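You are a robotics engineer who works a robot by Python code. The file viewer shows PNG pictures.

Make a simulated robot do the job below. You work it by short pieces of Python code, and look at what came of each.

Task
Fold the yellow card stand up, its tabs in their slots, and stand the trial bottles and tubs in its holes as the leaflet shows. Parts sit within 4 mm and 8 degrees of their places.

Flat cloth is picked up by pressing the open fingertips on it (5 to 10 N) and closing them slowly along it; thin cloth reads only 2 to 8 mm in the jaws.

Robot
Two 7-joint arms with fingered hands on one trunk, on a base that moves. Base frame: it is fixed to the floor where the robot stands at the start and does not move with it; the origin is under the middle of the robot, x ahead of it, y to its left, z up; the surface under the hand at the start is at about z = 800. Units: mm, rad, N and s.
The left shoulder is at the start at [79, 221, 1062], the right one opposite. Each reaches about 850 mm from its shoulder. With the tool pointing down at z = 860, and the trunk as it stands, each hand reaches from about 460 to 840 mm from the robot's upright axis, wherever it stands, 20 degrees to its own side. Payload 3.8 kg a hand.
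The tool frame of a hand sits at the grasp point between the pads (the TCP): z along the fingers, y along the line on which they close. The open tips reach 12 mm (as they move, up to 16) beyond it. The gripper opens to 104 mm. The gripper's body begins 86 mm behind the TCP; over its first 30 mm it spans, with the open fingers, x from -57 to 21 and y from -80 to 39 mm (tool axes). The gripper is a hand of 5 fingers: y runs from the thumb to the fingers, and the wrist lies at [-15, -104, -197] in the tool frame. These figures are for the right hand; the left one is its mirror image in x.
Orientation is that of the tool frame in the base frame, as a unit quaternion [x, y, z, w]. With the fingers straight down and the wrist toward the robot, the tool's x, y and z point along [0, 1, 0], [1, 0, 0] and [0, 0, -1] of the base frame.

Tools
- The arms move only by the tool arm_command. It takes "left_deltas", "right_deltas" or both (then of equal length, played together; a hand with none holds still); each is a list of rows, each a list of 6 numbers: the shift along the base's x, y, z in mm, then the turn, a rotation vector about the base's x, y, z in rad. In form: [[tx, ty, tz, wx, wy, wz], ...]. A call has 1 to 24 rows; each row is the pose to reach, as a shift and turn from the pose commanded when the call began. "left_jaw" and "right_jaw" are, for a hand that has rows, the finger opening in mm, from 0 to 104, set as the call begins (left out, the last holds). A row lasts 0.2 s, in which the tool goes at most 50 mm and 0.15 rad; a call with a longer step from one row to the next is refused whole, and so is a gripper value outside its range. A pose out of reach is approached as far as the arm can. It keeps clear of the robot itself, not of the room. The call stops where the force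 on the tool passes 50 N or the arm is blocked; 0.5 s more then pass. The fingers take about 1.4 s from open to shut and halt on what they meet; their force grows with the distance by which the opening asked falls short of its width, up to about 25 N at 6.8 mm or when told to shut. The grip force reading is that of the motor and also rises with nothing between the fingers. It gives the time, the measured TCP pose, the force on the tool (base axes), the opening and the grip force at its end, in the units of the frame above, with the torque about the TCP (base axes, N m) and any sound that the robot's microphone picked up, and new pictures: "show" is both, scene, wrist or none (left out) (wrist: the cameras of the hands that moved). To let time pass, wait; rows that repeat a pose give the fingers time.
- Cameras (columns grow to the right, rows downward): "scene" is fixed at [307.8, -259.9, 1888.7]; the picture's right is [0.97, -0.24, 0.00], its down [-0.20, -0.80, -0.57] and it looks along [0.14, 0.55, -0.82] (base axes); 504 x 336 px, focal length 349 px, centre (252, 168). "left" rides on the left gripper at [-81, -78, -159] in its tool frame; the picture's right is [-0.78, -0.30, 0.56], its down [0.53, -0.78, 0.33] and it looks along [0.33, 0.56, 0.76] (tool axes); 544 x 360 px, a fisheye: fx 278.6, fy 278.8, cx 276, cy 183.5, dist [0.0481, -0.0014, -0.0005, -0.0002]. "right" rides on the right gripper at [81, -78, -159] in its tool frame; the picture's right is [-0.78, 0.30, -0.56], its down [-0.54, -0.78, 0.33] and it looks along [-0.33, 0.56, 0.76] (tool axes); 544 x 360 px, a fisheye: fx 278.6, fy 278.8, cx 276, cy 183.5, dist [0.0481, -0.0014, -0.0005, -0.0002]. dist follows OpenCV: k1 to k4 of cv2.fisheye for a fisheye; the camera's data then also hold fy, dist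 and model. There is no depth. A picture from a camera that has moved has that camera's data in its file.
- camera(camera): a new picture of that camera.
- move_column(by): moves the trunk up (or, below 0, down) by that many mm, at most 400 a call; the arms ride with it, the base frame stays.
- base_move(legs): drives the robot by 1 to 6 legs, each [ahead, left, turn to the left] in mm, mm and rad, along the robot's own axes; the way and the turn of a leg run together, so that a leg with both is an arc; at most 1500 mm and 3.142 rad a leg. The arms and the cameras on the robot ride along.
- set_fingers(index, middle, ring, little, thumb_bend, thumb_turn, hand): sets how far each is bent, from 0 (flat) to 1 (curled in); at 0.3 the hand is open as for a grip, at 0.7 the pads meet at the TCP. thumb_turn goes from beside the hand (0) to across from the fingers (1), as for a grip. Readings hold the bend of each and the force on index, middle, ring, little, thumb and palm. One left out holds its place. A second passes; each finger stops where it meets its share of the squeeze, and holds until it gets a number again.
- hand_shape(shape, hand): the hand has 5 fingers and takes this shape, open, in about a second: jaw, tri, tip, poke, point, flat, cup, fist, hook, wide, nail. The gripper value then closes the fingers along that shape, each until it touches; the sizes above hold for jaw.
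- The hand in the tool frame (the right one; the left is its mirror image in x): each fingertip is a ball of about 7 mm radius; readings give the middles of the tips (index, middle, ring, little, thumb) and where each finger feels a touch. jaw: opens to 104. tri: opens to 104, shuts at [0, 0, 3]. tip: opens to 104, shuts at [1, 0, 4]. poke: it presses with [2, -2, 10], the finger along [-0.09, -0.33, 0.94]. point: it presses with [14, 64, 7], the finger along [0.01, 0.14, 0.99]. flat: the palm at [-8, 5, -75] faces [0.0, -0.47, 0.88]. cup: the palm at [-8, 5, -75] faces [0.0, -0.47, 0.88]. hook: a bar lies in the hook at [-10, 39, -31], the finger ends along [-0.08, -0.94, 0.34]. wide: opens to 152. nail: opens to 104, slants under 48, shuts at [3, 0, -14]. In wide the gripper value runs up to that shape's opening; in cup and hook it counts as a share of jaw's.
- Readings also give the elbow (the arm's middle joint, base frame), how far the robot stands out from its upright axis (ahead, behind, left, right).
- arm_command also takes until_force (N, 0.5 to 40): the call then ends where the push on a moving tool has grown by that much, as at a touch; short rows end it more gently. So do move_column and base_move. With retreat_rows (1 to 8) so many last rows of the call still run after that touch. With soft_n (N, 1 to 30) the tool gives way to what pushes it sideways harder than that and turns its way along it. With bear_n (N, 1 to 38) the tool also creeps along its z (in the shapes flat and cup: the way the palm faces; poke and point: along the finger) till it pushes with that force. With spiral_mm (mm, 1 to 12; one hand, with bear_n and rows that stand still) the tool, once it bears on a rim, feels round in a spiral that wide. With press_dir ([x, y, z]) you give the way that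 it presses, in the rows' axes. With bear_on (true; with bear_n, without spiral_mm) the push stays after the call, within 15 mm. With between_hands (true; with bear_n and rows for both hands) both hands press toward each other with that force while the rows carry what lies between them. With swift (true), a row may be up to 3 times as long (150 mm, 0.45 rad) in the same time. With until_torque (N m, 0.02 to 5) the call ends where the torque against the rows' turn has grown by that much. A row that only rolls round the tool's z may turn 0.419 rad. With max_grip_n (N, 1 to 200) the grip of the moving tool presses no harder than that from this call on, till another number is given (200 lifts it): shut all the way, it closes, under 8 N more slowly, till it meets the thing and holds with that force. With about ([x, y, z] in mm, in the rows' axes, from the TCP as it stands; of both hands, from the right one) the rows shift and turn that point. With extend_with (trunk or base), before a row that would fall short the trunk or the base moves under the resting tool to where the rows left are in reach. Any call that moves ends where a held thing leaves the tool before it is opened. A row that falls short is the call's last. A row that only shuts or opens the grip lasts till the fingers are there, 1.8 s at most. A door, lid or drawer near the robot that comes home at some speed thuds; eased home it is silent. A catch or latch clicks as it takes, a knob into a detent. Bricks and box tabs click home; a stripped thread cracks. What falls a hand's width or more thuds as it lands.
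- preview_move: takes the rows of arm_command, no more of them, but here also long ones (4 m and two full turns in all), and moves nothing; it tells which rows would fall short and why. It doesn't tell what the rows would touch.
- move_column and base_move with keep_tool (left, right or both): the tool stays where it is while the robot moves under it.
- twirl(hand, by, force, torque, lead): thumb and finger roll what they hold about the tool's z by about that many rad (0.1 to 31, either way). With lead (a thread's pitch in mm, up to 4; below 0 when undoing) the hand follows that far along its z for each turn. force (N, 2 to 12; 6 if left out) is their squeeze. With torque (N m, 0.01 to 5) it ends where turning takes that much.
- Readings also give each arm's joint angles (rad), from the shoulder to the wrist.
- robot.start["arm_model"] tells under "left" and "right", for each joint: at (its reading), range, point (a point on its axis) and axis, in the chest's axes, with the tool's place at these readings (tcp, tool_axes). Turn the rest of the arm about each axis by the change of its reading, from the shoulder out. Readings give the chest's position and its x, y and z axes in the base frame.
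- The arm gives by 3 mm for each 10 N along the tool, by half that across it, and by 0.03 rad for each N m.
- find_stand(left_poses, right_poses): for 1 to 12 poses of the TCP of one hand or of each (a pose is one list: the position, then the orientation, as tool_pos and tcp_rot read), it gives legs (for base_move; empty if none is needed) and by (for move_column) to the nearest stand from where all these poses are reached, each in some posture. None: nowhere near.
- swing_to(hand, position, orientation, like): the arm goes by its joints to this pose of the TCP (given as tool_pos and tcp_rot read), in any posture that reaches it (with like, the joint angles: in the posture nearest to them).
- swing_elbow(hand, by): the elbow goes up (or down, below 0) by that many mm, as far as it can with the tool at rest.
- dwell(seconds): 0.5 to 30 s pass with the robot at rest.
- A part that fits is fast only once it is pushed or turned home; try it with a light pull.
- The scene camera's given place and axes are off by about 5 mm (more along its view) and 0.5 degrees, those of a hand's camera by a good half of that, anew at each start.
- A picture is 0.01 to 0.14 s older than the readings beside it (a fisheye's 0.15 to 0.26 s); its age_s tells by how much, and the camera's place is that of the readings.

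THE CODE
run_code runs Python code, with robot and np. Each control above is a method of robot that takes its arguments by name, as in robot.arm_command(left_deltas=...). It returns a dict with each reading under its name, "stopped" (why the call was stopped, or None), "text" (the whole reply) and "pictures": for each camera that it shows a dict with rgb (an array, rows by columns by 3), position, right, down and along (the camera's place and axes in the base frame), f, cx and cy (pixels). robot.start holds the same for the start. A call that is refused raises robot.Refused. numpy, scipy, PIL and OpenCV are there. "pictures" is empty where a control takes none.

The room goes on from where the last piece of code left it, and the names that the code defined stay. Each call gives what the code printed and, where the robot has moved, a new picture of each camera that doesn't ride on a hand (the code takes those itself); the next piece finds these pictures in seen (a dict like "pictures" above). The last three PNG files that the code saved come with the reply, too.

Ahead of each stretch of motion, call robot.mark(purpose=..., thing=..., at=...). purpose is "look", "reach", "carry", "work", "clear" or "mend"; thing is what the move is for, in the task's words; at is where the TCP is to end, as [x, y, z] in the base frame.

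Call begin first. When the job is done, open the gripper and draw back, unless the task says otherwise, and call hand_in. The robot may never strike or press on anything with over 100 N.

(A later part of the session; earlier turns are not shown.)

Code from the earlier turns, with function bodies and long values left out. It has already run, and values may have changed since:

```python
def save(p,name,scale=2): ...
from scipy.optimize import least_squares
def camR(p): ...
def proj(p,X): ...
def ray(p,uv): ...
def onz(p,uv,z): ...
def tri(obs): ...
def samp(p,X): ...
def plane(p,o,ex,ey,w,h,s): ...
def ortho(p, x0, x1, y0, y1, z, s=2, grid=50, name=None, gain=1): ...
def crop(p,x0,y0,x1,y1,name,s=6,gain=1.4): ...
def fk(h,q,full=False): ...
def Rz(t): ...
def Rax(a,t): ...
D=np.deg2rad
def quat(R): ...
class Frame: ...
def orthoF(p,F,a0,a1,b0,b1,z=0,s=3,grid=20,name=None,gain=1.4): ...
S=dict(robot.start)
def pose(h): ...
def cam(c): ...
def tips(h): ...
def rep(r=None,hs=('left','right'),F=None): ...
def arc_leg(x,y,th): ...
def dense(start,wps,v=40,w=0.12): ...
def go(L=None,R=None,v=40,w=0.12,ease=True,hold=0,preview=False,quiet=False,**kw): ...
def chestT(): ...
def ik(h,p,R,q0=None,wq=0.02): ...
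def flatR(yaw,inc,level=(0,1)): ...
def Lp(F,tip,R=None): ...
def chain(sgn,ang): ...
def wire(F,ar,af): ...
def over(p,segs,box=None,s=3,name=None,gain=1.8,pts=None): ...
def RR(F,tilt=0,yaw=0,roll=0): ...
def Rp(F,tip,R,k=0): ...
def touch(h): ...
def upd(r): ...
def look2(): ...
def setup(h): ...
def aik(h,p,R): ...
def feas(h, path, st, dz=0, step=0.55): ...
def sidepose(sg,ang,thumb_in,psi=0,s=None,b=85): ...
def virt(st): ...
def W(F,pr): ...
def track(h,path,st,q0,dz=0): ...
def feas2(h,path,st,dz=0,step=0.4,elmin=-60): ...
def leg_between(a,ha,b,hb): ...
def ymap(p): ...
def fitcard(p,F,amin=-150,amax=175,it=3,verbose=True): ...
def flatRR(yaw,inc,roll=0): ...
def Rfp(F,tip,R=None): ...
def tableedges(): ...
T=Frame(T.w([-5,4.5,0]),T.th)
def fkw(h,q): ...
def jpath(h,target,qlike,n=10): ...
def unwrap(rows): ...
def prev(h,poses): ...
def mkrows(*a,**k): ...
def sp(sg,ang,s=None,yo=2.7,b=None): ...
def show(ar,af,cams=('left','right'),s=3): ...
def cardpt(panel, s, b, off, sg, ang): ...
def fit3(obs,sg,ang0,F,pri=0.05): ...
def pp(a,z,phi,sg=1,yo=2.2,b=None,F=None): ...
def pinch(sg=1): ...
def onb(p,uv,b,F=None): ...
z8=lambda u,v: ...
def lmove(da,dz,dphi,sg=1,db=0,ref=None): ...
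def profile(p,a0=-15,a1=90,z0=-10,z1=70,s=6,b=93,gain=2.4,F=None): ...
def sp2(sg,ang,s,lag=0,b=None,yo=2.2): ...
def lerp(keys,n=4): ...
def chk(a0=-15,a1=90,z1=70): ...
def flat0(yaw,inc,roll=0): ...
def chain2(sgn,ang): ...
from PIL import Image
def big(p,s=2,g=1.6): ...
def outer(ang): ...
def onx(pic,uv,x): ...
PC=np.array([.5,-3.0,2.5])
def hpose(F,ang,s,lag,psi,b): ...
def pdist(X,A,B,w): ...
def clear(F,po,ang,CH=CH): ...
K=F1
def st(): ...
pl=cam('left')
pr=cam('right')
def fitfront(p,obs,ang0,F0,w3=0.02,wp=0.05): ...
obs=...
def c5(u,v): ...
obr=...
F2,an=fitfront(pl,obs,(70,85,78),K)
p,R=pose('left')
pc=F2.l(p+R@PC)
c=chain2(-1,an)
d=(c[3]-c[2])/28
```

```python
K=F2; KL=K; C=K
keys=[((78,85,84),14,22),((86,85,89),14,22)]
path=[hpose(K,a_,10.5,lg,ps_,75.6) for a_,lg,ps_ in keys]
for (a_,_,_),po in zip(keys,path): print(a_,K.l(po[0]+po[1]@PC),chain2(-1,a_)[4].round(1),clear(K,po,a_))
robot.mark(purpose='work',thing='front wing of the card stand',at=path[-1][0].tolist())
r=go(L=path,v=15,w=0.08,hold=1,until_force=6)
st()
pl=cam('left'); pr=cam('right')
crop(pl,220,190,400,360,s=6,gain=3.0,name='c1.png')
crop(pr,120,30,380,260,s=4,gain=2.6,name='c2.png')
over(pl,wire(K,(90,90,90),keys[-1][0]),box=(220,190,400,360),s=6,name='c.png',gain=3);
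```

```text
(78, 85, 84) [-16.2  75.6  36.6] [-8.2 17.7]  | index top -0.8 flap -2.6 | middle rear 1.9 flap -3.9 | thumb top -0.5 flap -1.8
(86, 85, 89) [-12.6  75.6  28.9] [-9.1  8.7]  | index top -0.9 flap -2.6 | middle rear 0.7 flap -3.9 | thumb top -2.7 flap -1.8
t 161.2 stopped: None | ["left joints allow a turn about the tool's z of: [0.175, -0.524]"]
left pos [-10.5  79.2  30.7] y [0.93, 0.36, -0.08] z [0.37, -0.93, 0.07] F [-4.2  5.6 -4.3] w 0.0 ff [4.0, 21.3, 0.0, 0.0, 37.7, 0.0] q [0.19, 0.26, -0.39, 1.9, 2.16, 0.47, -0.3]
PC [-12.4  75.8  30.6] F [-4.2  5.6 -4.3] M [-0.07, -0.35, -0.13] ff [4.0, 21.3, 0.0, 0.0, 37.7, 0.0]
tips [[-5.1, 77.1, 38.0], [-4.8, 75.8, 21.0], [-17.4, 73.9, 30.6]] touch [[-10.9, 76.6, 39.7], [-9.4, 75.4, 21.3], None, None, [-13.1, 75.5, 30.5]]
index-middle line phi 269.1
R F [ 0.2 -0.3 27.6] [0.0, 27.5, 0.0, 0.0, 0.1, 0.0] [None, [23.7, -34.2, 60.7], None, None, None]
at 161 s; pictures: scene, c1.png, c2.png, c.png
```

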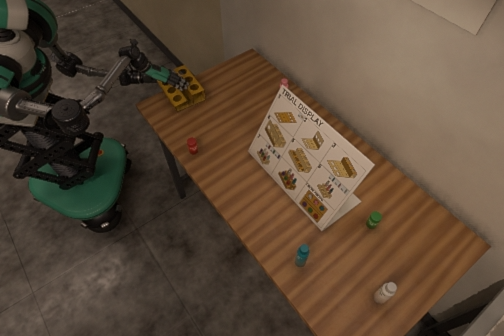

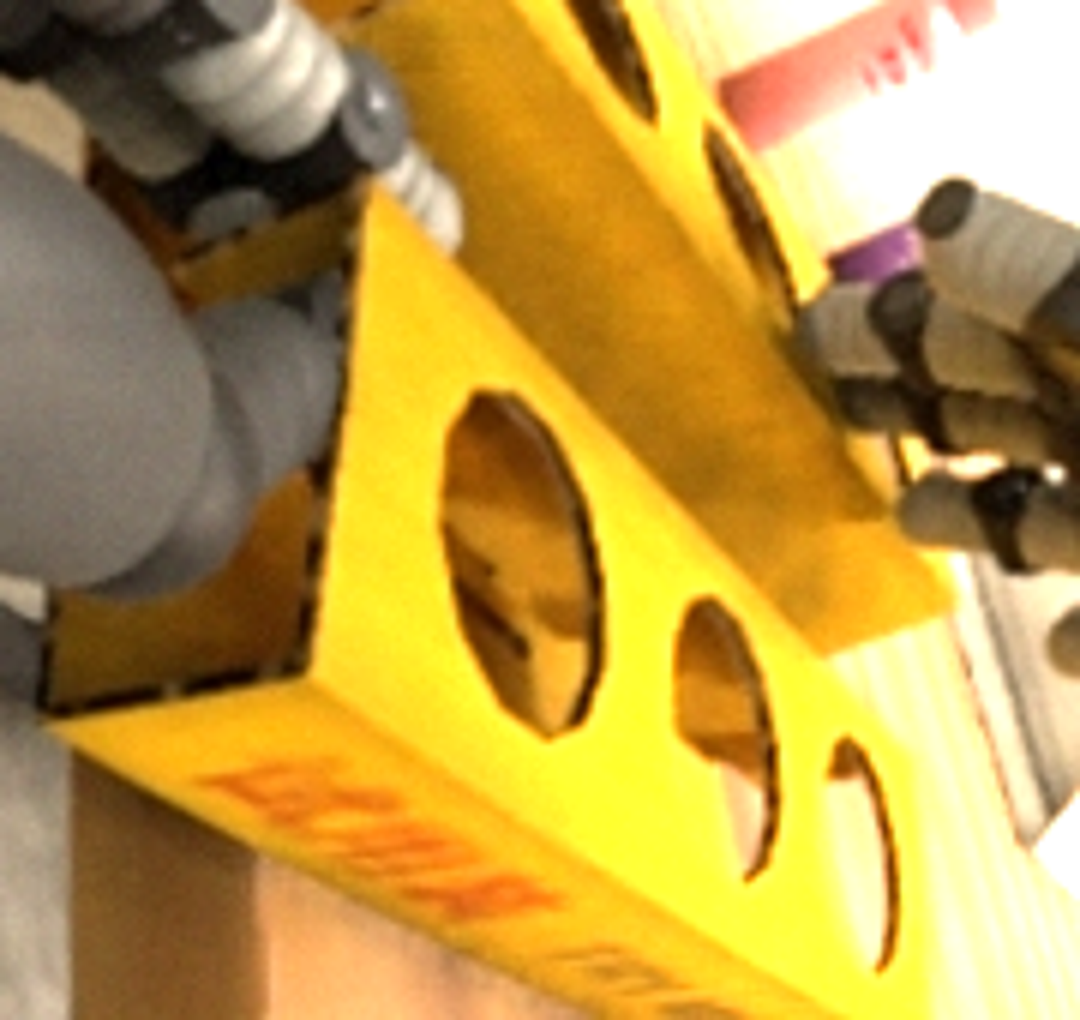

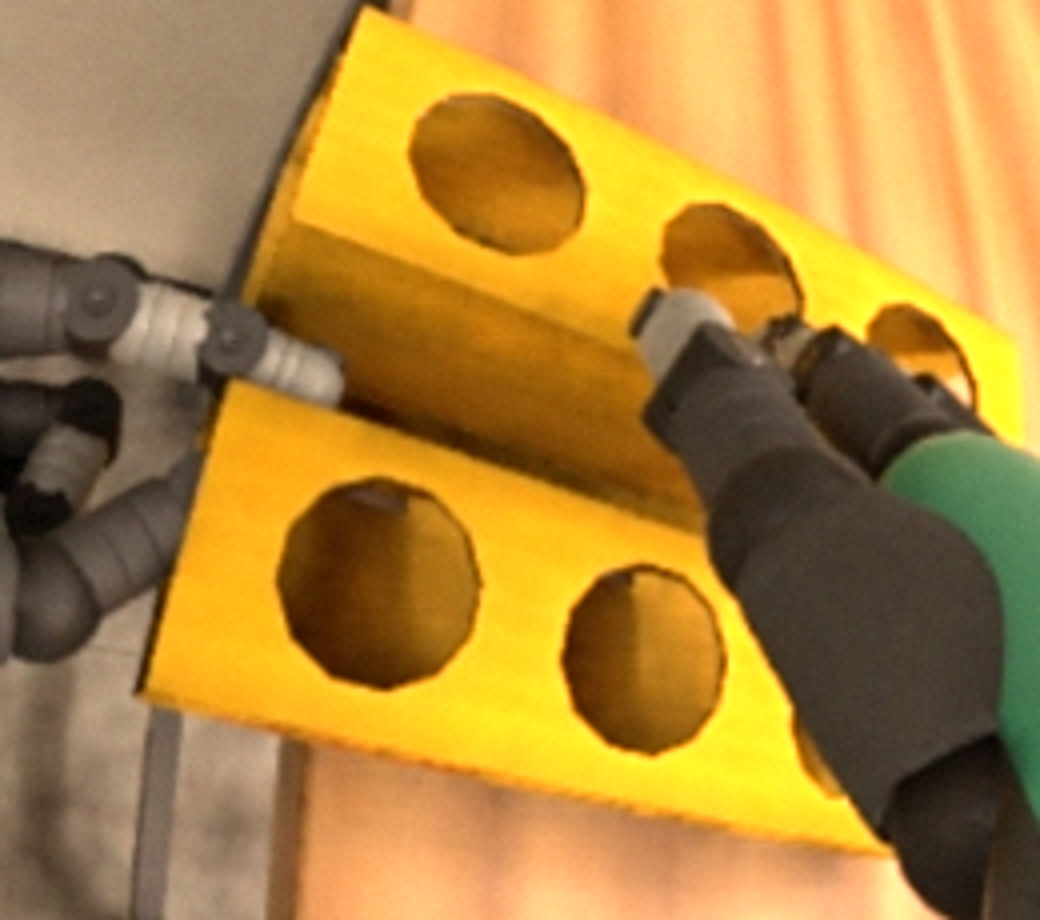

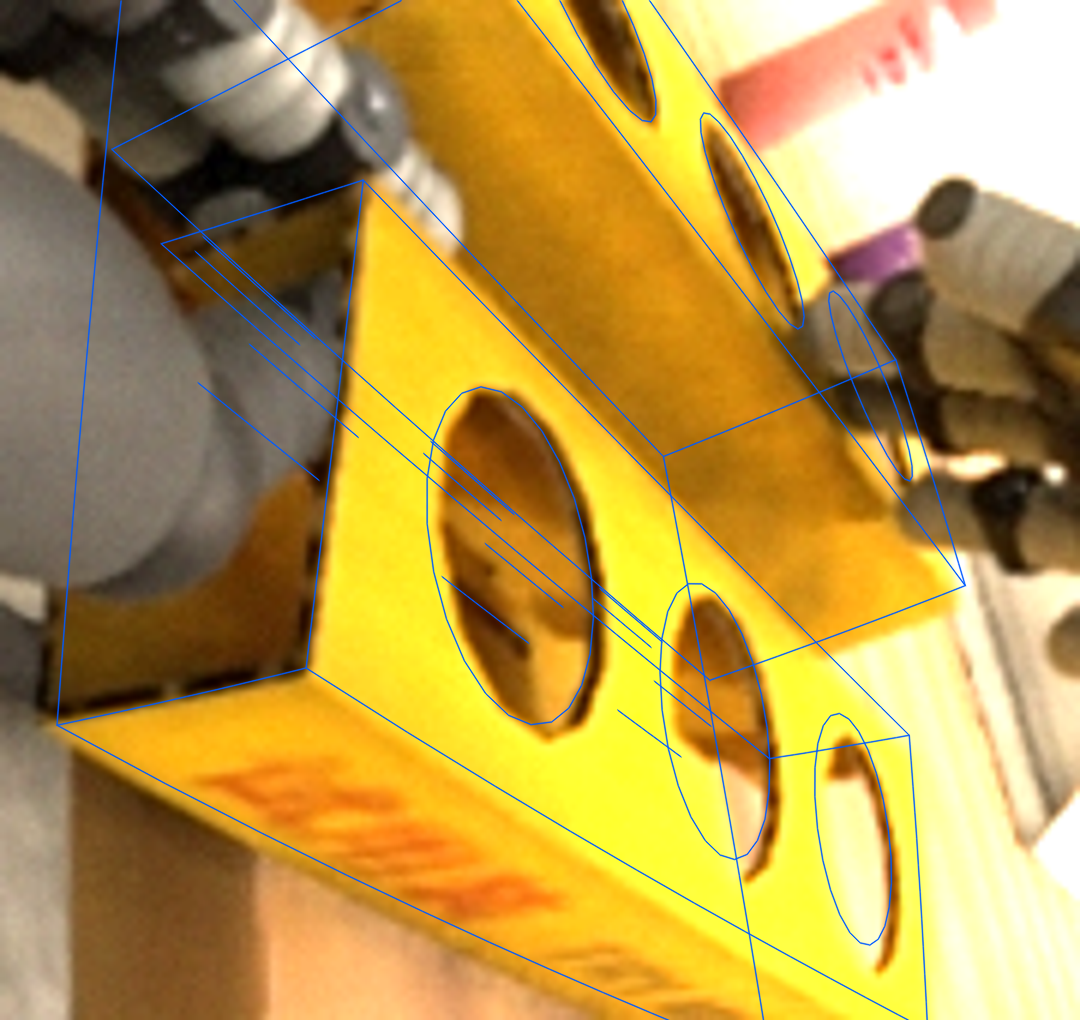

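```python
obs={'H1L':(227.3,310.3),'H2L':(272.3,303.7),'H3L':(282.3,220),'FL':(248.3,235),'tM1':(313.7,296.7),'sM1':(307.8,298.3),'hL':(307.2,284.2),'hM':(341.3,313),'hR':(364.2,332.5),'RFR':(379.2,290.8),'FR':(348.3,320.3),'rM':(345.3,227)}
F2,an=fitfront(pl,obs,(86,85,89),K)
p,R=pose('left'); pc=F2.l(p+R@PC); c=chain2(-1,an); d=(c[3]-c[2])/28; print(pc,(pc[[0,2]]-c[2])@d,(pc[[0,2]]-c[2])@[-d[1],d[0]]); print(clear(F2,(p,R),an)); print(c.round(1))
def c4(u,v): return (120+u/4,30+v/4)
obr={'H2L':c4(146,692),'H3L':c4(234,380),'hL':c4(380,584),'hM':c4(644,659),'RFL':c4(291,216),'rL':c4(497,173),'RBL':c4(366,6),'RBR':c4(1018,342)}
F3,an3=fitfront(pr,obr,(86,85,89),K)
crop(pl,285,250,355,340,s=12,gain=3.6,name='c1.png')
```

```text
off [-0.4 -1.5 -0.1] yaw -1.3 ang [82.5 88.5 90.8] sum 261.8 tip [-11.8   8.4] res [-0.7, 0.3, -1.4, -0.2, -0.5, 0.5, 1.3, 1.1, 0.3, -1.1, 0.4, -1.3, 0.0, -0.0, -0.3, -0.0, -0.3, -0.6, 2.2, -0.5, -0.6, 0.3, 1.0, 1.0]
[-13.7  77.   30.7] 8.720279382419685 1.3035369511544845
 | index top -0.3 flap -1.5 | middle rear 2.4 flap -2.3 | thumb top -4.2 flap -3.1
[[-67.    1. ]
 [-70.9  30.4]
 [-16.3  39.1]
 [-12.3  11.4]
 [-11.8   8.4]]
off [-0.3 -5.   1.5] yaw -0.7 ang [85.5 86.6 87.9] sum 260.1 tip [-9.2  7.6] res [0.2, -0.6, -0.6, -0.2, -0.2, 0.2, 0.5, 0.6, 0.1, 0.2, 0.6, -0.0, -0.2, 0.1, -0.4, -0.2]
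at 161 s; pictures: c1.png
```

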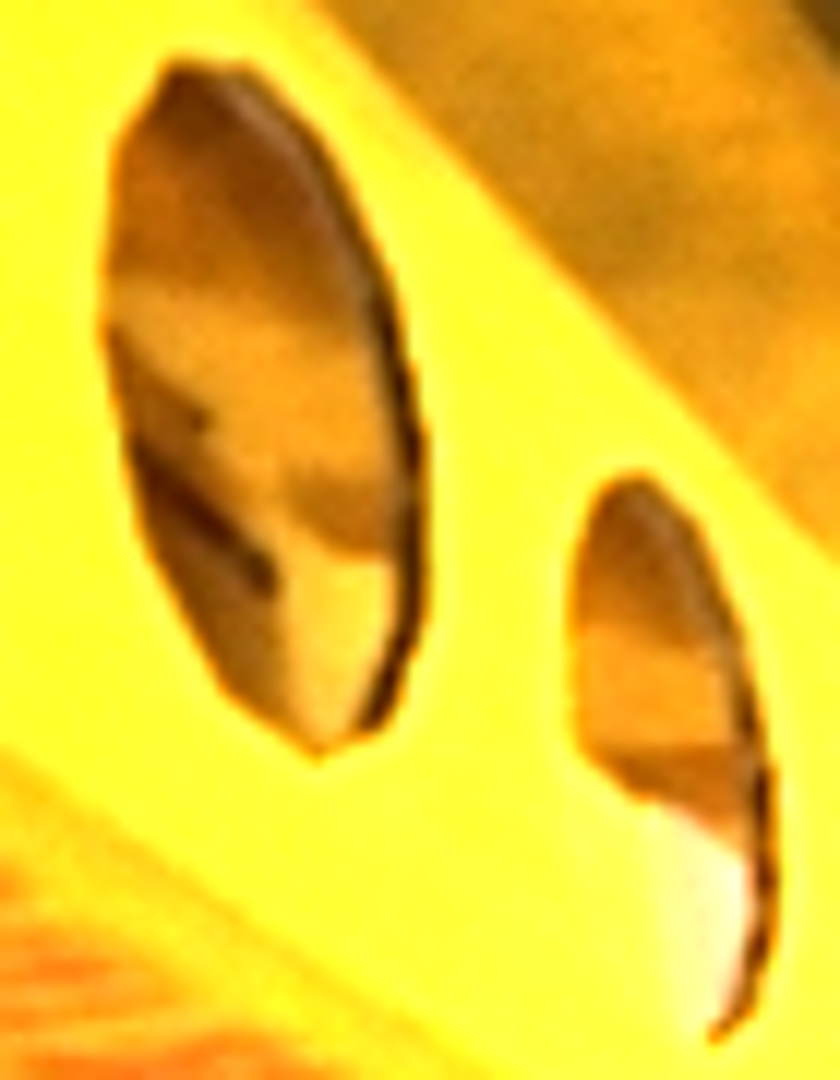

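```python
K=F2; KL=K; C=K
def lm(da,dz,dphi,db=0):
    p,R=pose('left'); pin=p+R@PC; R2=Rax(K.R@[0,1,0],D(dphi))@R
    return pin+K.R@[da,db,dz]-R2@PC,R2
po=lm(2.3,-4.5,5.5); print(np.round(K.R.T@po[1][:,1],2)); print(clear(K,po,(88,88,91)))
robot.mark(purpose='work',thing='front tabs into their slots',at=po[0].tolist())
r=go(L=[po],v=10,w=0.05,hold=1,until_force=4)
print(r.get('heard')); st()
pl=cam('left'); pr=cam('right')
crop(pl,220,190,400,360,s=6,gain=3.0,name='c1.png')
crop(pr,120,30,380,260,s=4,gain=2.6,name='c2.png')
crop(pl,280,250,350,340,s=12,gain=3.6,name='c.png')
```

```text
[ 0.9  0.4 -0.2]
 | index top -0.6 flap -1.8 | middle rear 1.2 base 3.3 flap -2.6 | thumb top -4.7 flap -2.8
t 162.2 stopped: None | ["left joints allow a turn about the tool's z of: [4.538, -0.349]"]
left pos [-10.3  80.3  24.3] y [0.91, 0.38, -0.17] z [0.39, -0.92, 0.03] F [-3.9  4.3 -4.2] w 0.0 ff [4.0, 21.5, 0.0, 0.0, 38.0, 0.1] q [0.22, 0.31, -0.42, 1.93, 2.37, 0.56, -0.38]
None
PC [-12.1  76.8  24.4] F [-3.9  4.3 -4.2] M [-0.1, -0.34, -0.13] ff [4.0, 21.5, 0.0, 0.0, 38.0, 0.1]
tips [[-4.2, 78.3, 31.1], [-5.5, 76.9, 14.2], [-17.1, 74.8, 25.0]] touch [[-10.8, 79.1, 32.6], [-9.7, 76.7, 16.0], None, None, [-13.5, 76.2, 24.6]]
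index-middle line phi 274.5
R F [ 0.2  0.1 28. ] [0.0, 27.7, 0.0, 0.0, 0.1, 0.0] [None, [25.4, -32.5, 60.8], None, None, None]
at 162 s; pictures: scene, c1.png, c2.png, c.png
```

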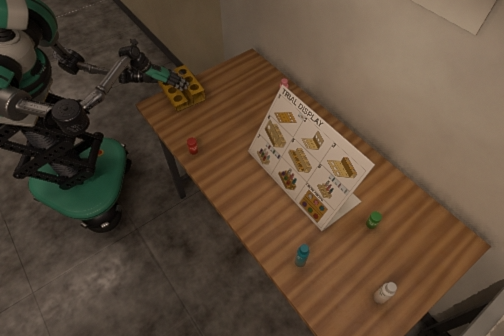

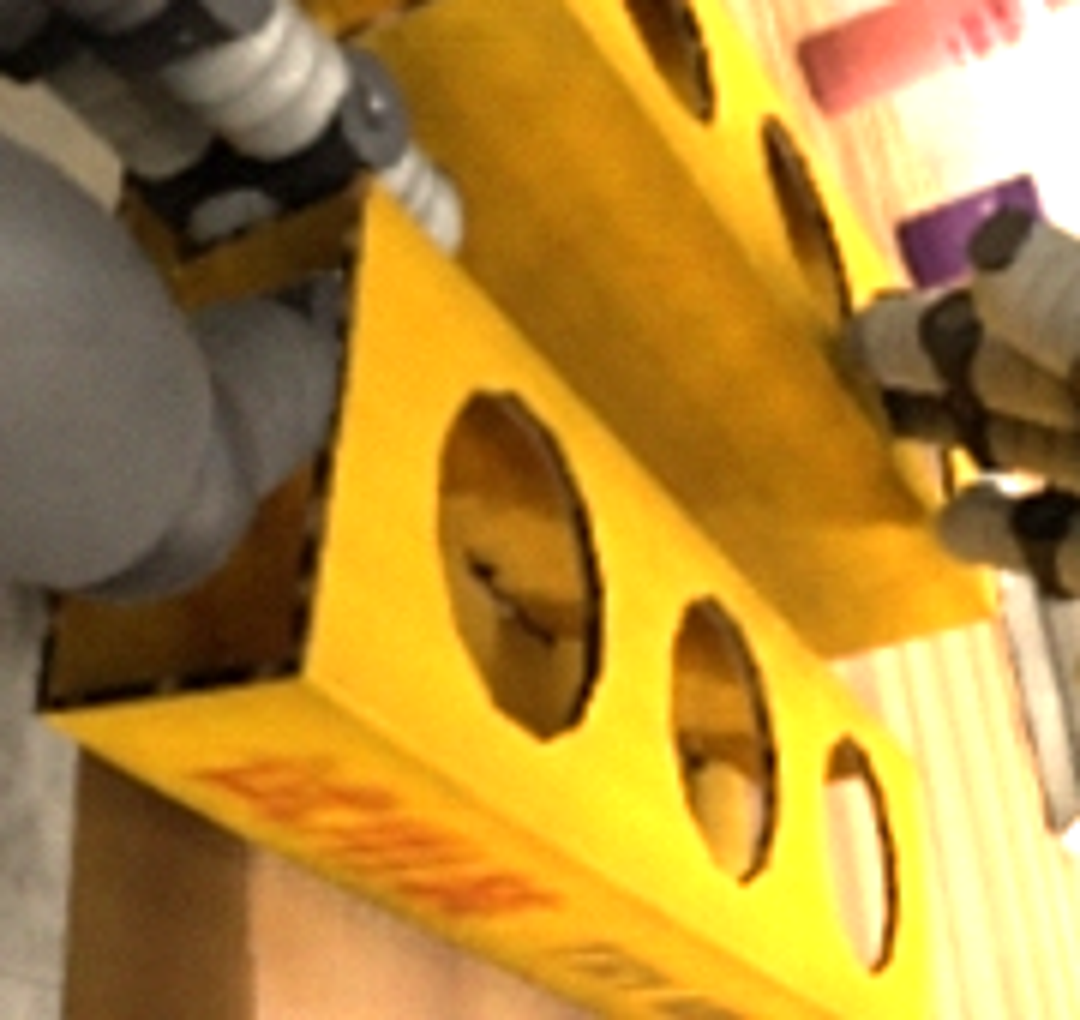

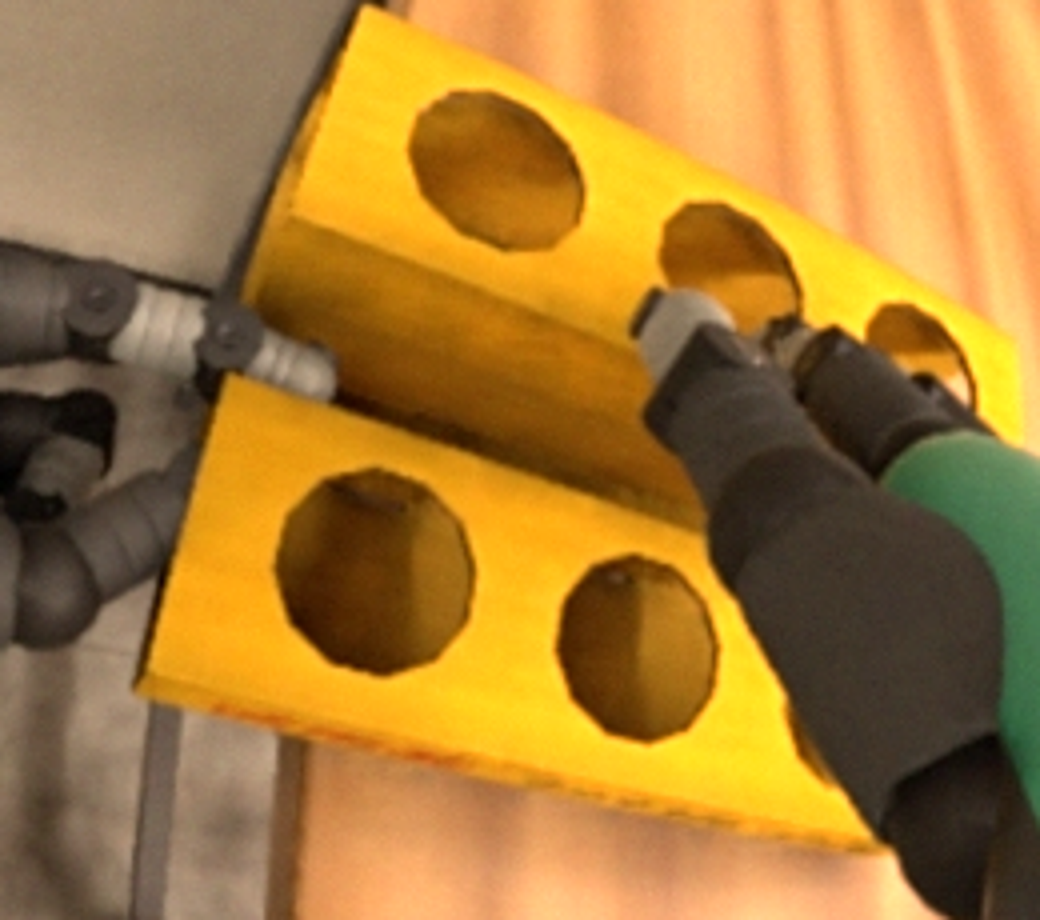

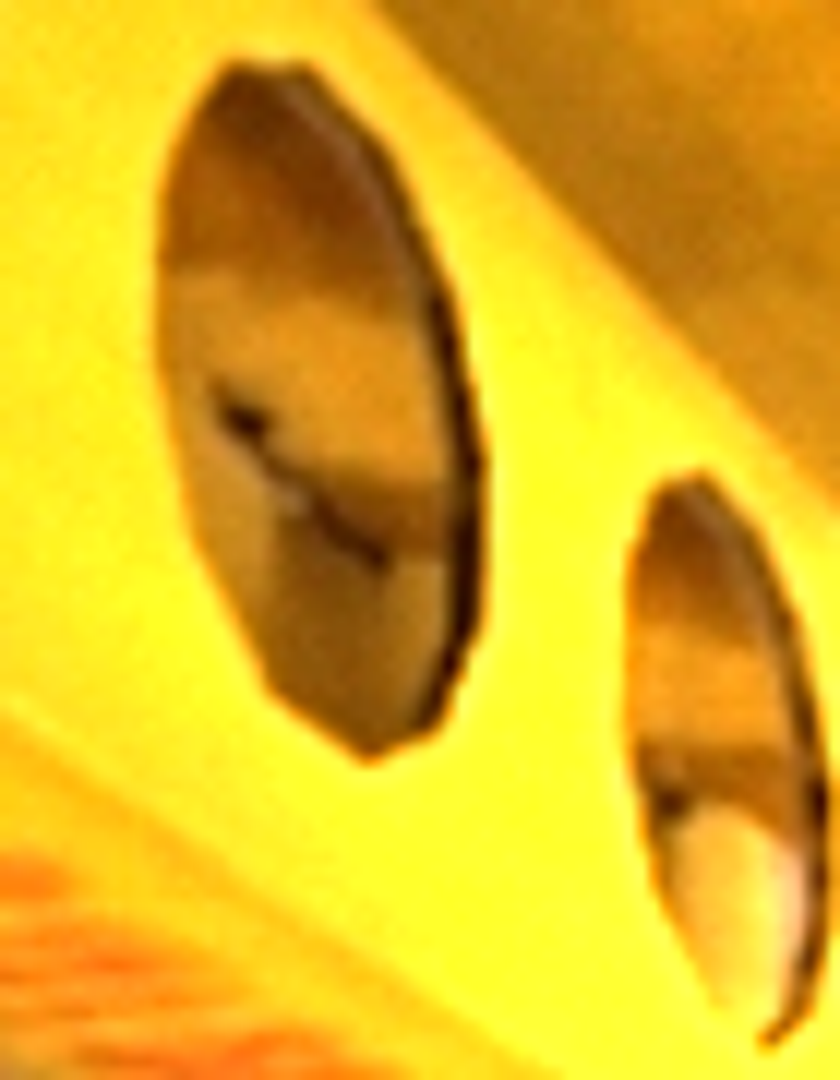

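```python
def c6(u,v): return (220+u/6,190+v/6)
obs={'H1L':c6(42,718),'H2L':c6(307,680),'H3L':c6(374,178),'FL':c6(172,272),'tM1':(313.7,296.7),'sM0':c6(468,568),'sM1':c6(552,645),'hL':c6(522,565),'hM':c6(725,740),'hR':c6(860,855),'RFR':c6(1000,612),'FR':(348.3,320.5),'rM':c6(808,222)}
F2,an=fitfront(pl,obs,(88,88,91),K)
p,R=pose('left'); print(clear(F2,(p,R),an)); print(chain2(-1,an).round(1))
obr={'H1L':c4(135,692),'H2L':c4(146,676),'H3L':c4(226,373),'hL':c4(375,571),'hM':c4(638,648),'RFL':c4(289,213),'rL':c4(496,170),'RBL':c4(365,4),'RBR':c4(1018,342)}
F3,an3=fitfront(pr,obr,(88,88,91),K)
crop(pr,180,135,310,200,s=8,gain=4.0,name='c2.png')
```

```text
off [ 0.4  1.  -1.2] yaw -0.0 ang [88.  87.7 92.3] sum 268.1 tip [-11.8   3.8] res [-1.2, 0.5, -1.0, -0.0, -0.0, 0.6, 1.2, 0.8, 0.2, -0.8, 0.4, -1.1, 0.5, -2.0, -0.1, -0.1, -0.3, -0.3, -0.1, -0.6, 1.0, 0.5, -0.9, 0.4, 1.6, 1.5]
 | index top -1.7 flap -2.9 | middle rear 2.2 base 2.5 flap -3.4 | thumb top -4.4 flap -1.8
[[-67.    1. ]
 [-68.   30.7]
 [-12.9  34.7]
 [-11.9   6.8]
 [-11.8   3.8]]
off [ 2.  -3.4  0.1] yaw 0.4 ang [87.3 88.6 92. ] sum 267.8 tip [-12.1   3.7] res [-1.5, 1.0, 0.2, -0.8, 0.8, 0.2, -0.0, 0.4, -0.1, 0.6, 0.6, -0.5, 0.4, -0.2, 0.2, 0.1, -1.3, -0.7]
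at 162 s; pictures: c2.png
```

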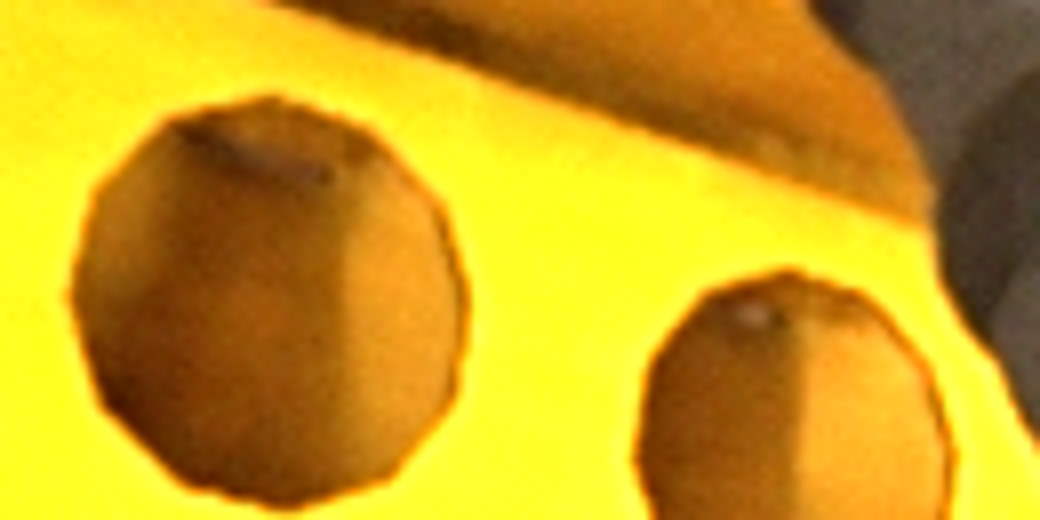

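```python
K=F2; KL=K; C=K
po=lm(0.2,-7.5,0)
robot.mark(purpose='work',thing='front tabs into their slots',at=po[0].tolist())
r=go(L=[po],v=8,w=0.05,ease=False,hold=1,until_force=8)
print('heard',r.get('heard')); st()
pl=cam('left'); pr=cam('right')
crop(pl,220,190,400,360,s=6,gain=3.0,name='c1.png')
crop(pr,120,30,380,260,s=4,gain=2.6,name='c2.png')
crop(pl,280,250,350,340,s=12,gain=3.6,name='c.png')
```

```text
t 163.6 stopped: stopped in row 2 (left hand): the force on the tool changed by as much as was asked; the commanded pose now lies on the row's line, as far along as the tool got | ["left joints allow a turn about the tool's z of: [0.175, -0.349]", 'heard: click, click, click', "stopped in row 2 (left hand): the force on the tool changed by as much as was asked; the commanded pose now lies on the row's line, as far along as the tool got"]
left pos [-9.9 79.2 23.7] y [0.91, 0.38, -0.17] z [0.39, -0.92, 0.03] F [-2.9  2.5 -3.3] w 0.0 ff [5.3, 24.0, 0.0, 0.1, 33.2, 0.1] q [0.22, 0.31, -0.42, 1.92, 2.35, 0.54, -0.37]
heard click, click, click
PC [-11.8  75.7  23.7] F [-2.9  2.5 -3.3] M [0.0, -0.3, -0.06] ff [5.3, 24.0, 0.0, 0.1, 33.2, 0.1]
tips [[-3.9, 77.2, 30.5], [-5.2, 75.8, 13.5], [-16.8, 73.7, 24.3]] touch [[-8.7, 78.1, 32.1], [-9.2, 76.5, 14.8], None, None, [-13.0, 75.1, 25.1]]
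index-middle line phi 274.2
R F [-0.2  0.7 28.4] [0.1, 28.0, 0.0, 0.0, 0.0, 0.1] [None, [25.9, -33.5, 61.6], None, None, None]
at 164 s; pictures: scene, c1.png, c2.png, c.png
```

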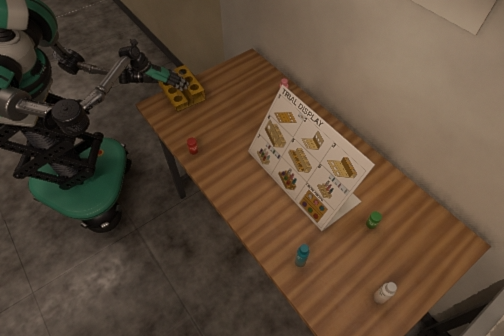

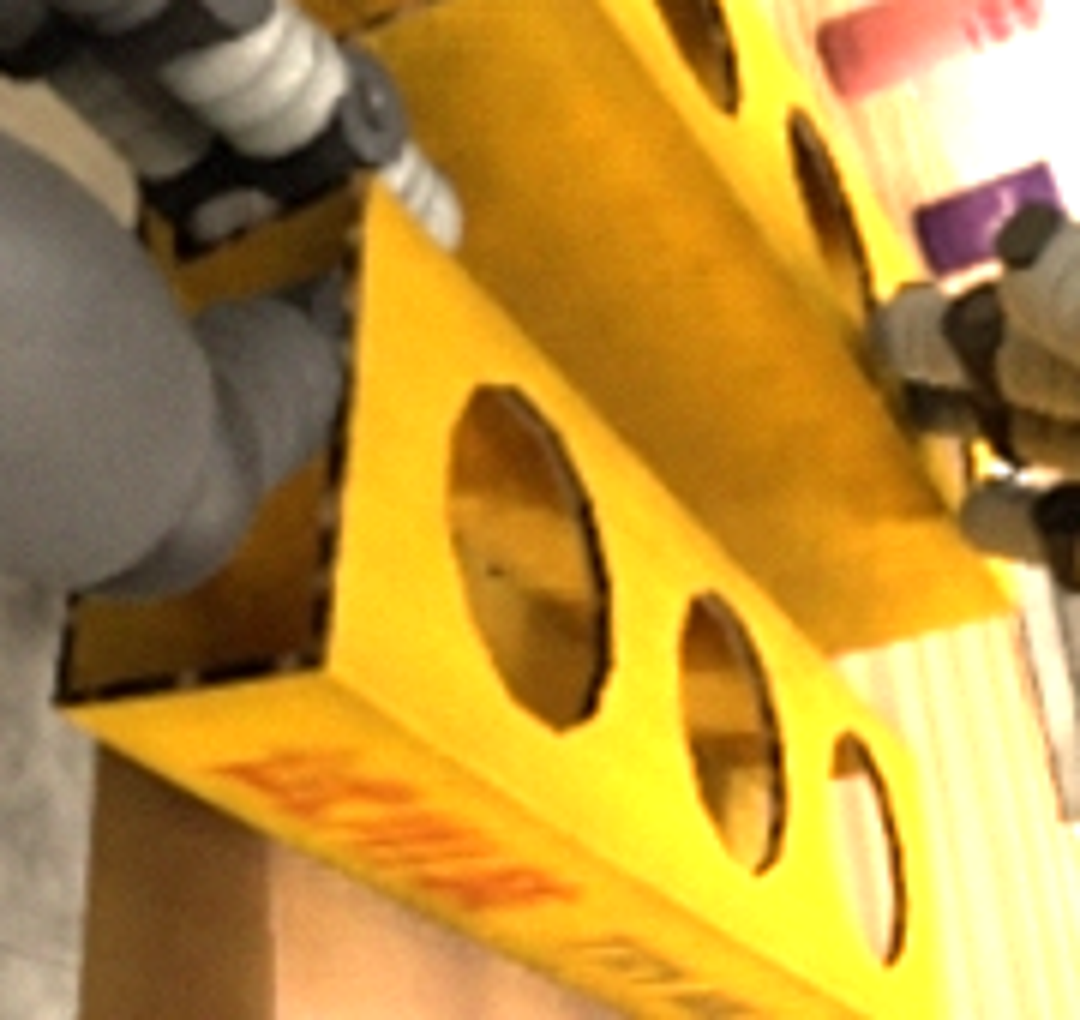

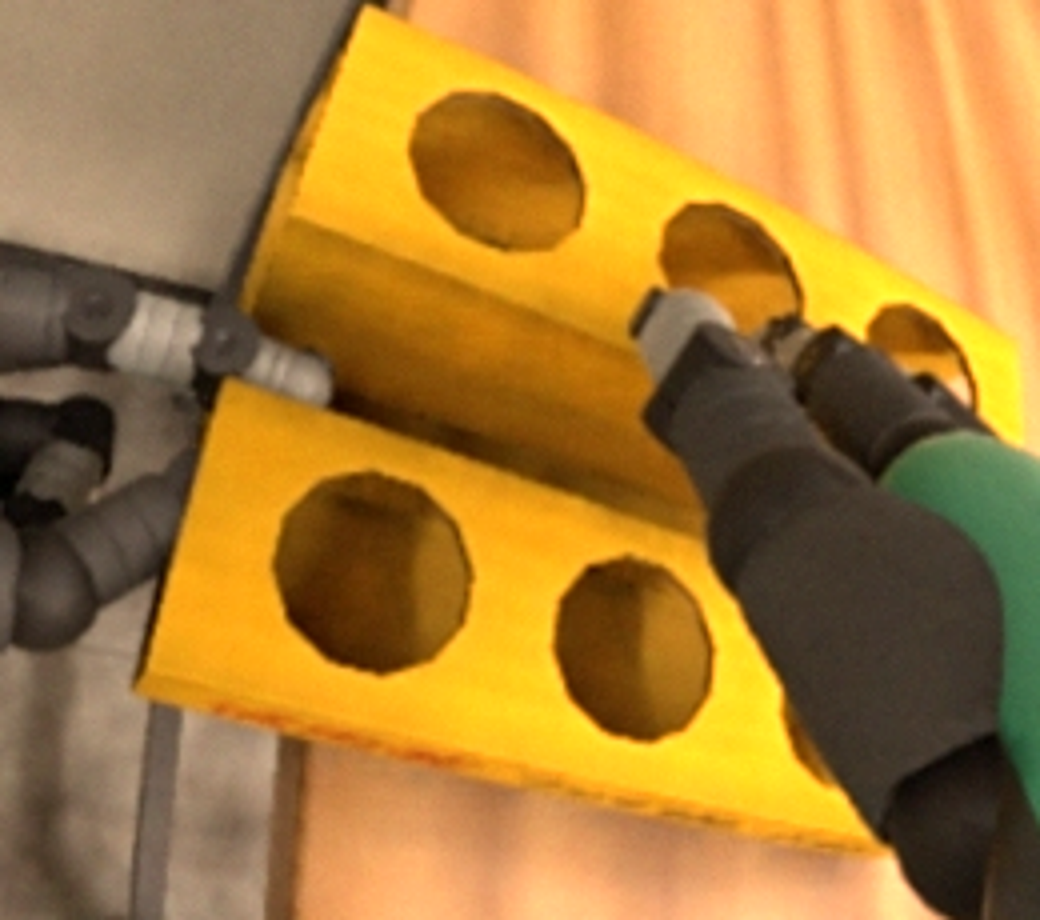

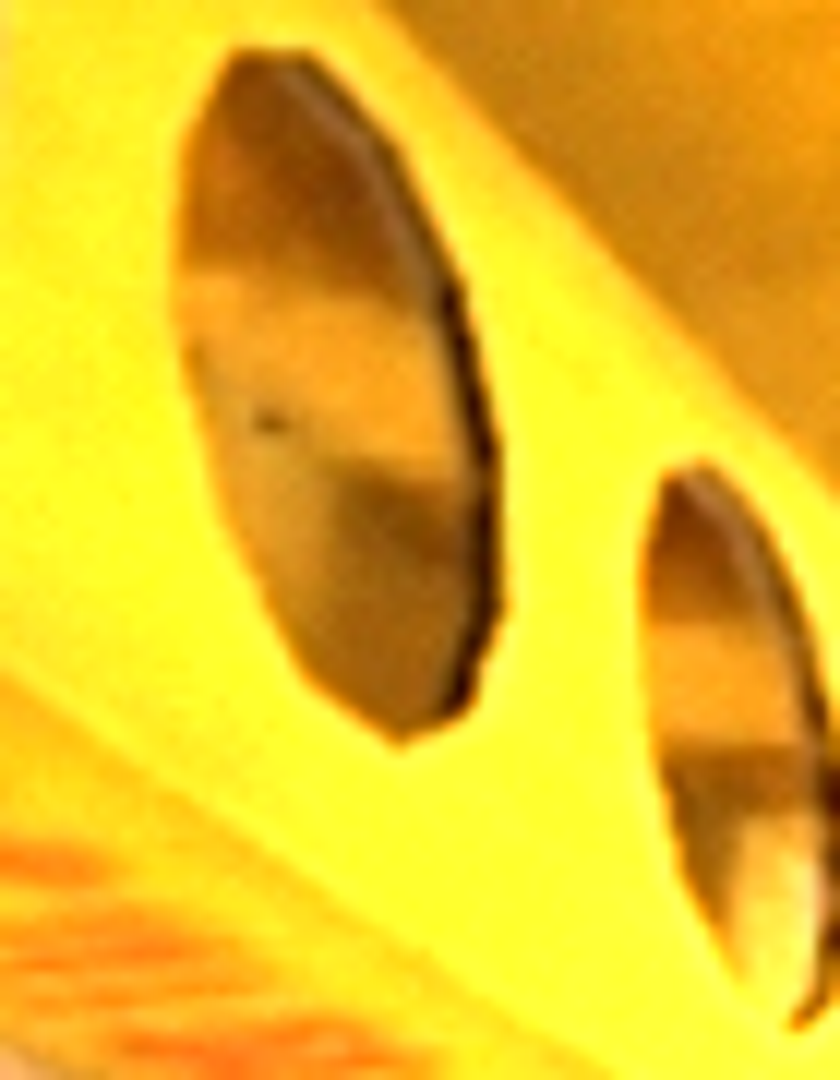

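```python
po=lm(-0.3,-2.5,-5)
robot.mark(purpose='work',thing='front tabs into their slots',at=po[0].tolist())
r=go(L=[po],v=8,w=0.06,ease=False,hold=1)
print('heard',r.get('heard')); st(); print(S['left_bend'],np.round(S['left_fingertips'],1).tolist())
p,R=pose('left'); print(clear(K,(p,R),(88,91,89)))
```

```text
t 164.3 stopped: None | ["left joints allow a turn about the tool's z of: [0.0, -0.524]"]
left pos [-9.9 79.1 23.3] y [0.92, 0.38, -0.1] z [0.39, -0.92, 0.07] F [-1.6  2.   0.2] w 0.0 ff [5.8, 20.9, 0.1, 0.1, 27.1, 0.0] q [0.19, 0.25, -0.38, 1.88, 2.16, 0.44, -0.28]
heard None
PC [-11.7  75.6  23.2] F [-1.6  2.   0.2] M [0.04, -0.14, -0.09] ff [5.8, 20.9, 0.1, 0.1, 27.1, 0.0]
tips [[-3.2, 78.1, 32.4], [-5.3, 75.3, 14.3], [-16.3, 74.2, 23.9]] touch [[-9.4, 77.4, 31.1], [-8.8, 75.2, 14.2], None, None, [-13.6, 74.9, 24.9]]
index-middle line phi 276.5
R F [-0.1  0.3 28.3] [0.1, 27.7, 0.1, 0.0, 0.1, 0.0] [None, [25.5, -32.7, 61.8], None, None, None]
[0.7, 0.71, 1.0, 1.0, 0.68, 1.0] [[-9.4, 4.8, 4.1], [9.0, 3.6, 4.7], [24.8, -3.8, -66.2], [36.7, -5.7, -70.4], [0.3, -7.9, 2.1]]
 | index top -1.5 flap -2.8 | middle rear 0.3 base 1.2 flap -1.9 | thumb top -1.4 flap -2.5
at 164 s; pictures: scene
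```

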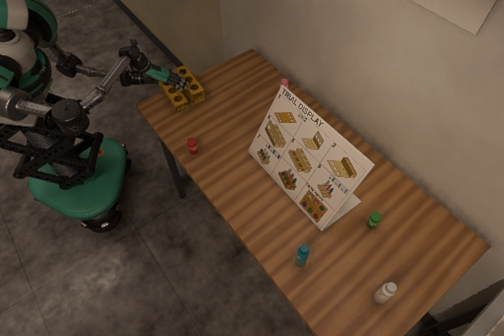

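```python
p,R=pose('left')
robot.mark(purpose='clear',thing='front wing of the card stand',at=(p+K.R@[0,45,0]).tolist())
r=upd(robot.set_fingers(hand='left',index=0.675,middle=0.69,thumb_bend=0.62))
print('heard',r.get('heard'),r['stopped']); st(); print(S['left_bend'],np.round(S['left_fingertips'],1).tolist())
pl=cam('left'); crop(pl,220,190,400,360,s=6,gain=3.0,name='c1.png')
```

```text
heard None None
PC [-12.3  75.4  22. ] F [ 1.1 -0.6  2.7] M [0.01, -0.07, -0.03] ff [0.0, 9.3, 0.0, 0.0, 3.4, 0.1]
tips [[0.7, 78.2, 30.2], [-5.5, 76.8, 13.9], [-32.8, 67.6, 25.9]] touch [None, [9.5, 89.6, 11.1], None, None, [-60.7, 89.4, 26.8]]
index-middle line phi 290.6
R F [ 0.9  1.2 28.6] [0.0, 28.1, 0.0, 0.1, 0.1, 0.0] [None, [25.2, -33.1, 62.3], None, None, None]
[0.67, 0.7, 1.0, 1.0, 0.55, 1.0] [[-8.8, 9.2, 5.4], [8.0, 4.6, 3.3], [24.8, -3.8, -66.2], [36.7, -5.7, -70.4], [-1.3, -25.2, 2.0]]
at 166 s; pictures: scene, c1.png
```

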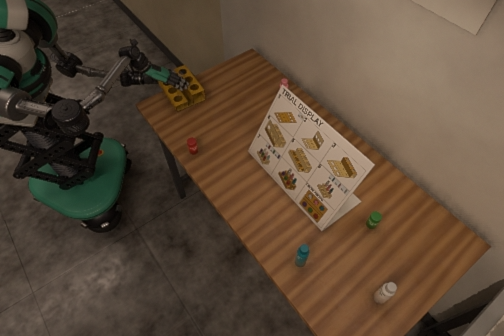

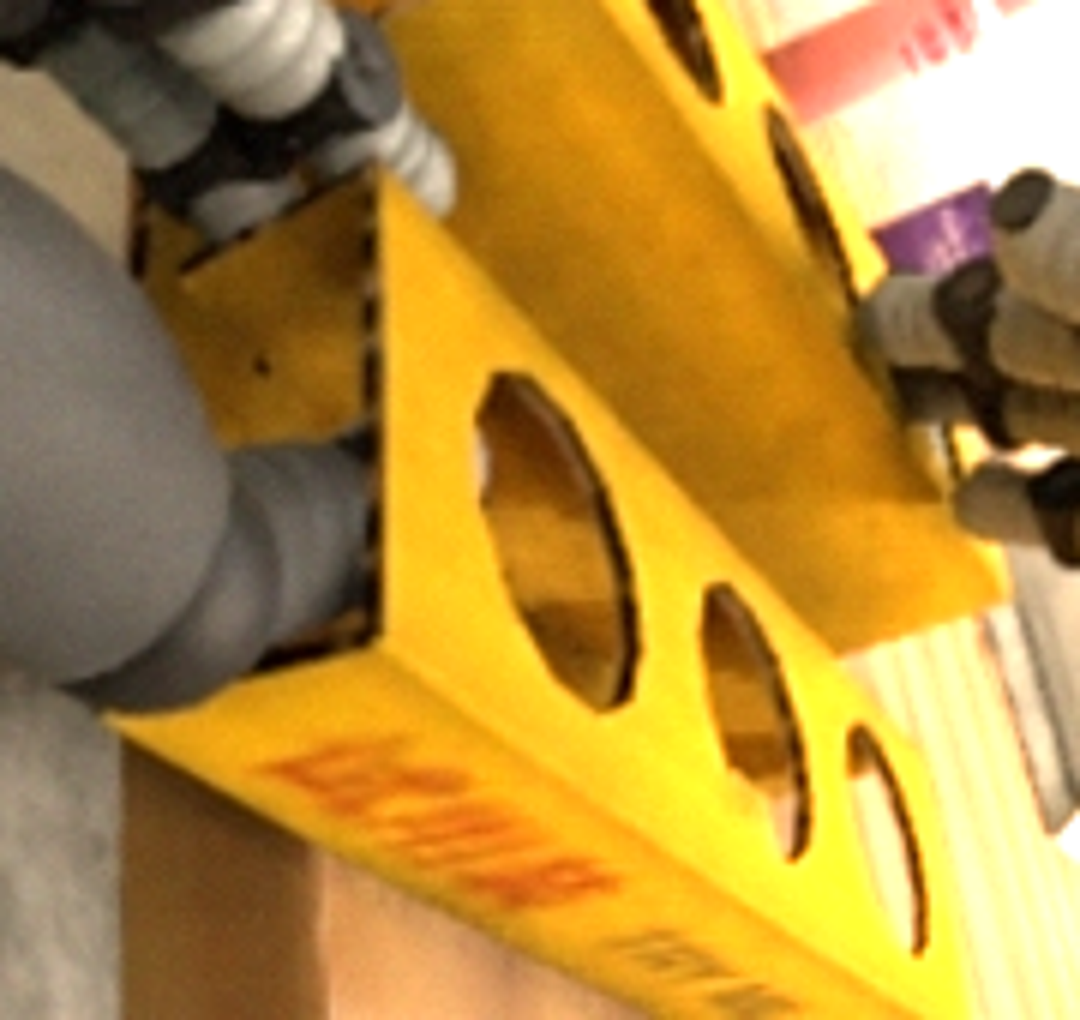

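```python
p,R=pose('left')
path=[(p+K.R@[0,12,-1],R),(p+K.R@[-4,55,0],R)]
r=go(L=path,v=30,hold=0,until_force=10)
print('heard',r.get('heard')); st()
pl=cam('left'); pr=cam('right')
Image.fromarray(big(pl)).save('l.png'); Image.fromarray(big(pr)).save('r.png')
for k,v in list(globals().items()):
    if isinstance(v,Frame): print(k,v.o.round(1),round(np.rad2deg(v.th),1),'in T',T.l(v.o))
```

```text
t 166.7 stopped: stopped in row 2 (left hand): the held thing left the tool; the commanded pose is now the measured one | ["left joints allow a turn about the tool's z of: [0.0, -0.524]", 'stopped in row 2 (left hand): the held thing left the tool; the commanded pose is now the measured one']
left pos [-9.6 90.7 21.6] y [0.92, 0.38, -0.1] z [0.39, -0.92, 0.07] F [1.8 0.1 2. ] w 16.4 ff [0.0, 5.8, 0.0, 0.0, 0.4, 0.0] q [0.17, 0.27, -0.37, 1.9, 2.16, 0.44, -0.27]
heard None
PC [-11.4  87.2  21.5] F [1.8 0.1 2. ] M [0.09, -0.05, -0.02] ff [0.0, 5.8, 0.0, 0.0, 0.4, 0.0]
tips [[-1.9, 90.8, 30.0], [-5.3, 87.6, 12.0], [-30.1, 80.3, 26.2]] touch [None, [-6.3, 89.9, 10.0], None, None, [-45.2, 93.1, 33.5]]
index-middle line phi 280.5
R F [-0.1  0.  30.1] [0.1, 28.5, 0.0, 0.1, 0.0, 0.0] [None, [26.0, -32.6, 62.0], None, None, None]
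C [283.4 937.3 797.1] 16.9 in T [197.4 -59.6  -2.9]
C2 [321.4 779.  800. ] 32.1 in T [ 170.3 -220.1    0. ]
F [321.7 778.6 800. ] 32.1 in T [ 170.4 -220.6    0. ]
K [283.4 937.3 797.1] 16.9 in T [197.4 -59.6  -2.9]
T [ 78.4 914.6 800. ] 23.1 in T [0. 0. 0.]
KT [281.  923.9 800. ] 23.1 in T [190. -71.   0.]
V [517.2 875.5 800. ] 62.2 in T [ 388.2 -208.2    0. ]
B [-61.5 592.7 800. ] 32.2 in T [-255.  -241.2    0. ]
K1 [310.9 831.3 800. ] 28.4 in T [ 181.1 -167.8    0. ]
Kg [282.4 928.  800. ] 20.5 in T [192.9 -67.8   0. ]
KL [283.4 937.3 797.1] 16.9 in T [197.4 -59.6  -2.9]
Kold [281.3 926.3 800. ] 24.2 in T [191.2 -68.8   0. ]
F1 [285.2 936.5 798.5] 18.8 in T [198.8 -61.1  -1.5]
F2 [283.4 937.3 797.1] 16.9 in T [197.4 -59.6  -2.9]
F3 [286.1 933.6 798.5] 17.3 in T [198.5 -64.1  -1.5]
at 167 s; pictures: scene, l.png, r.png
```

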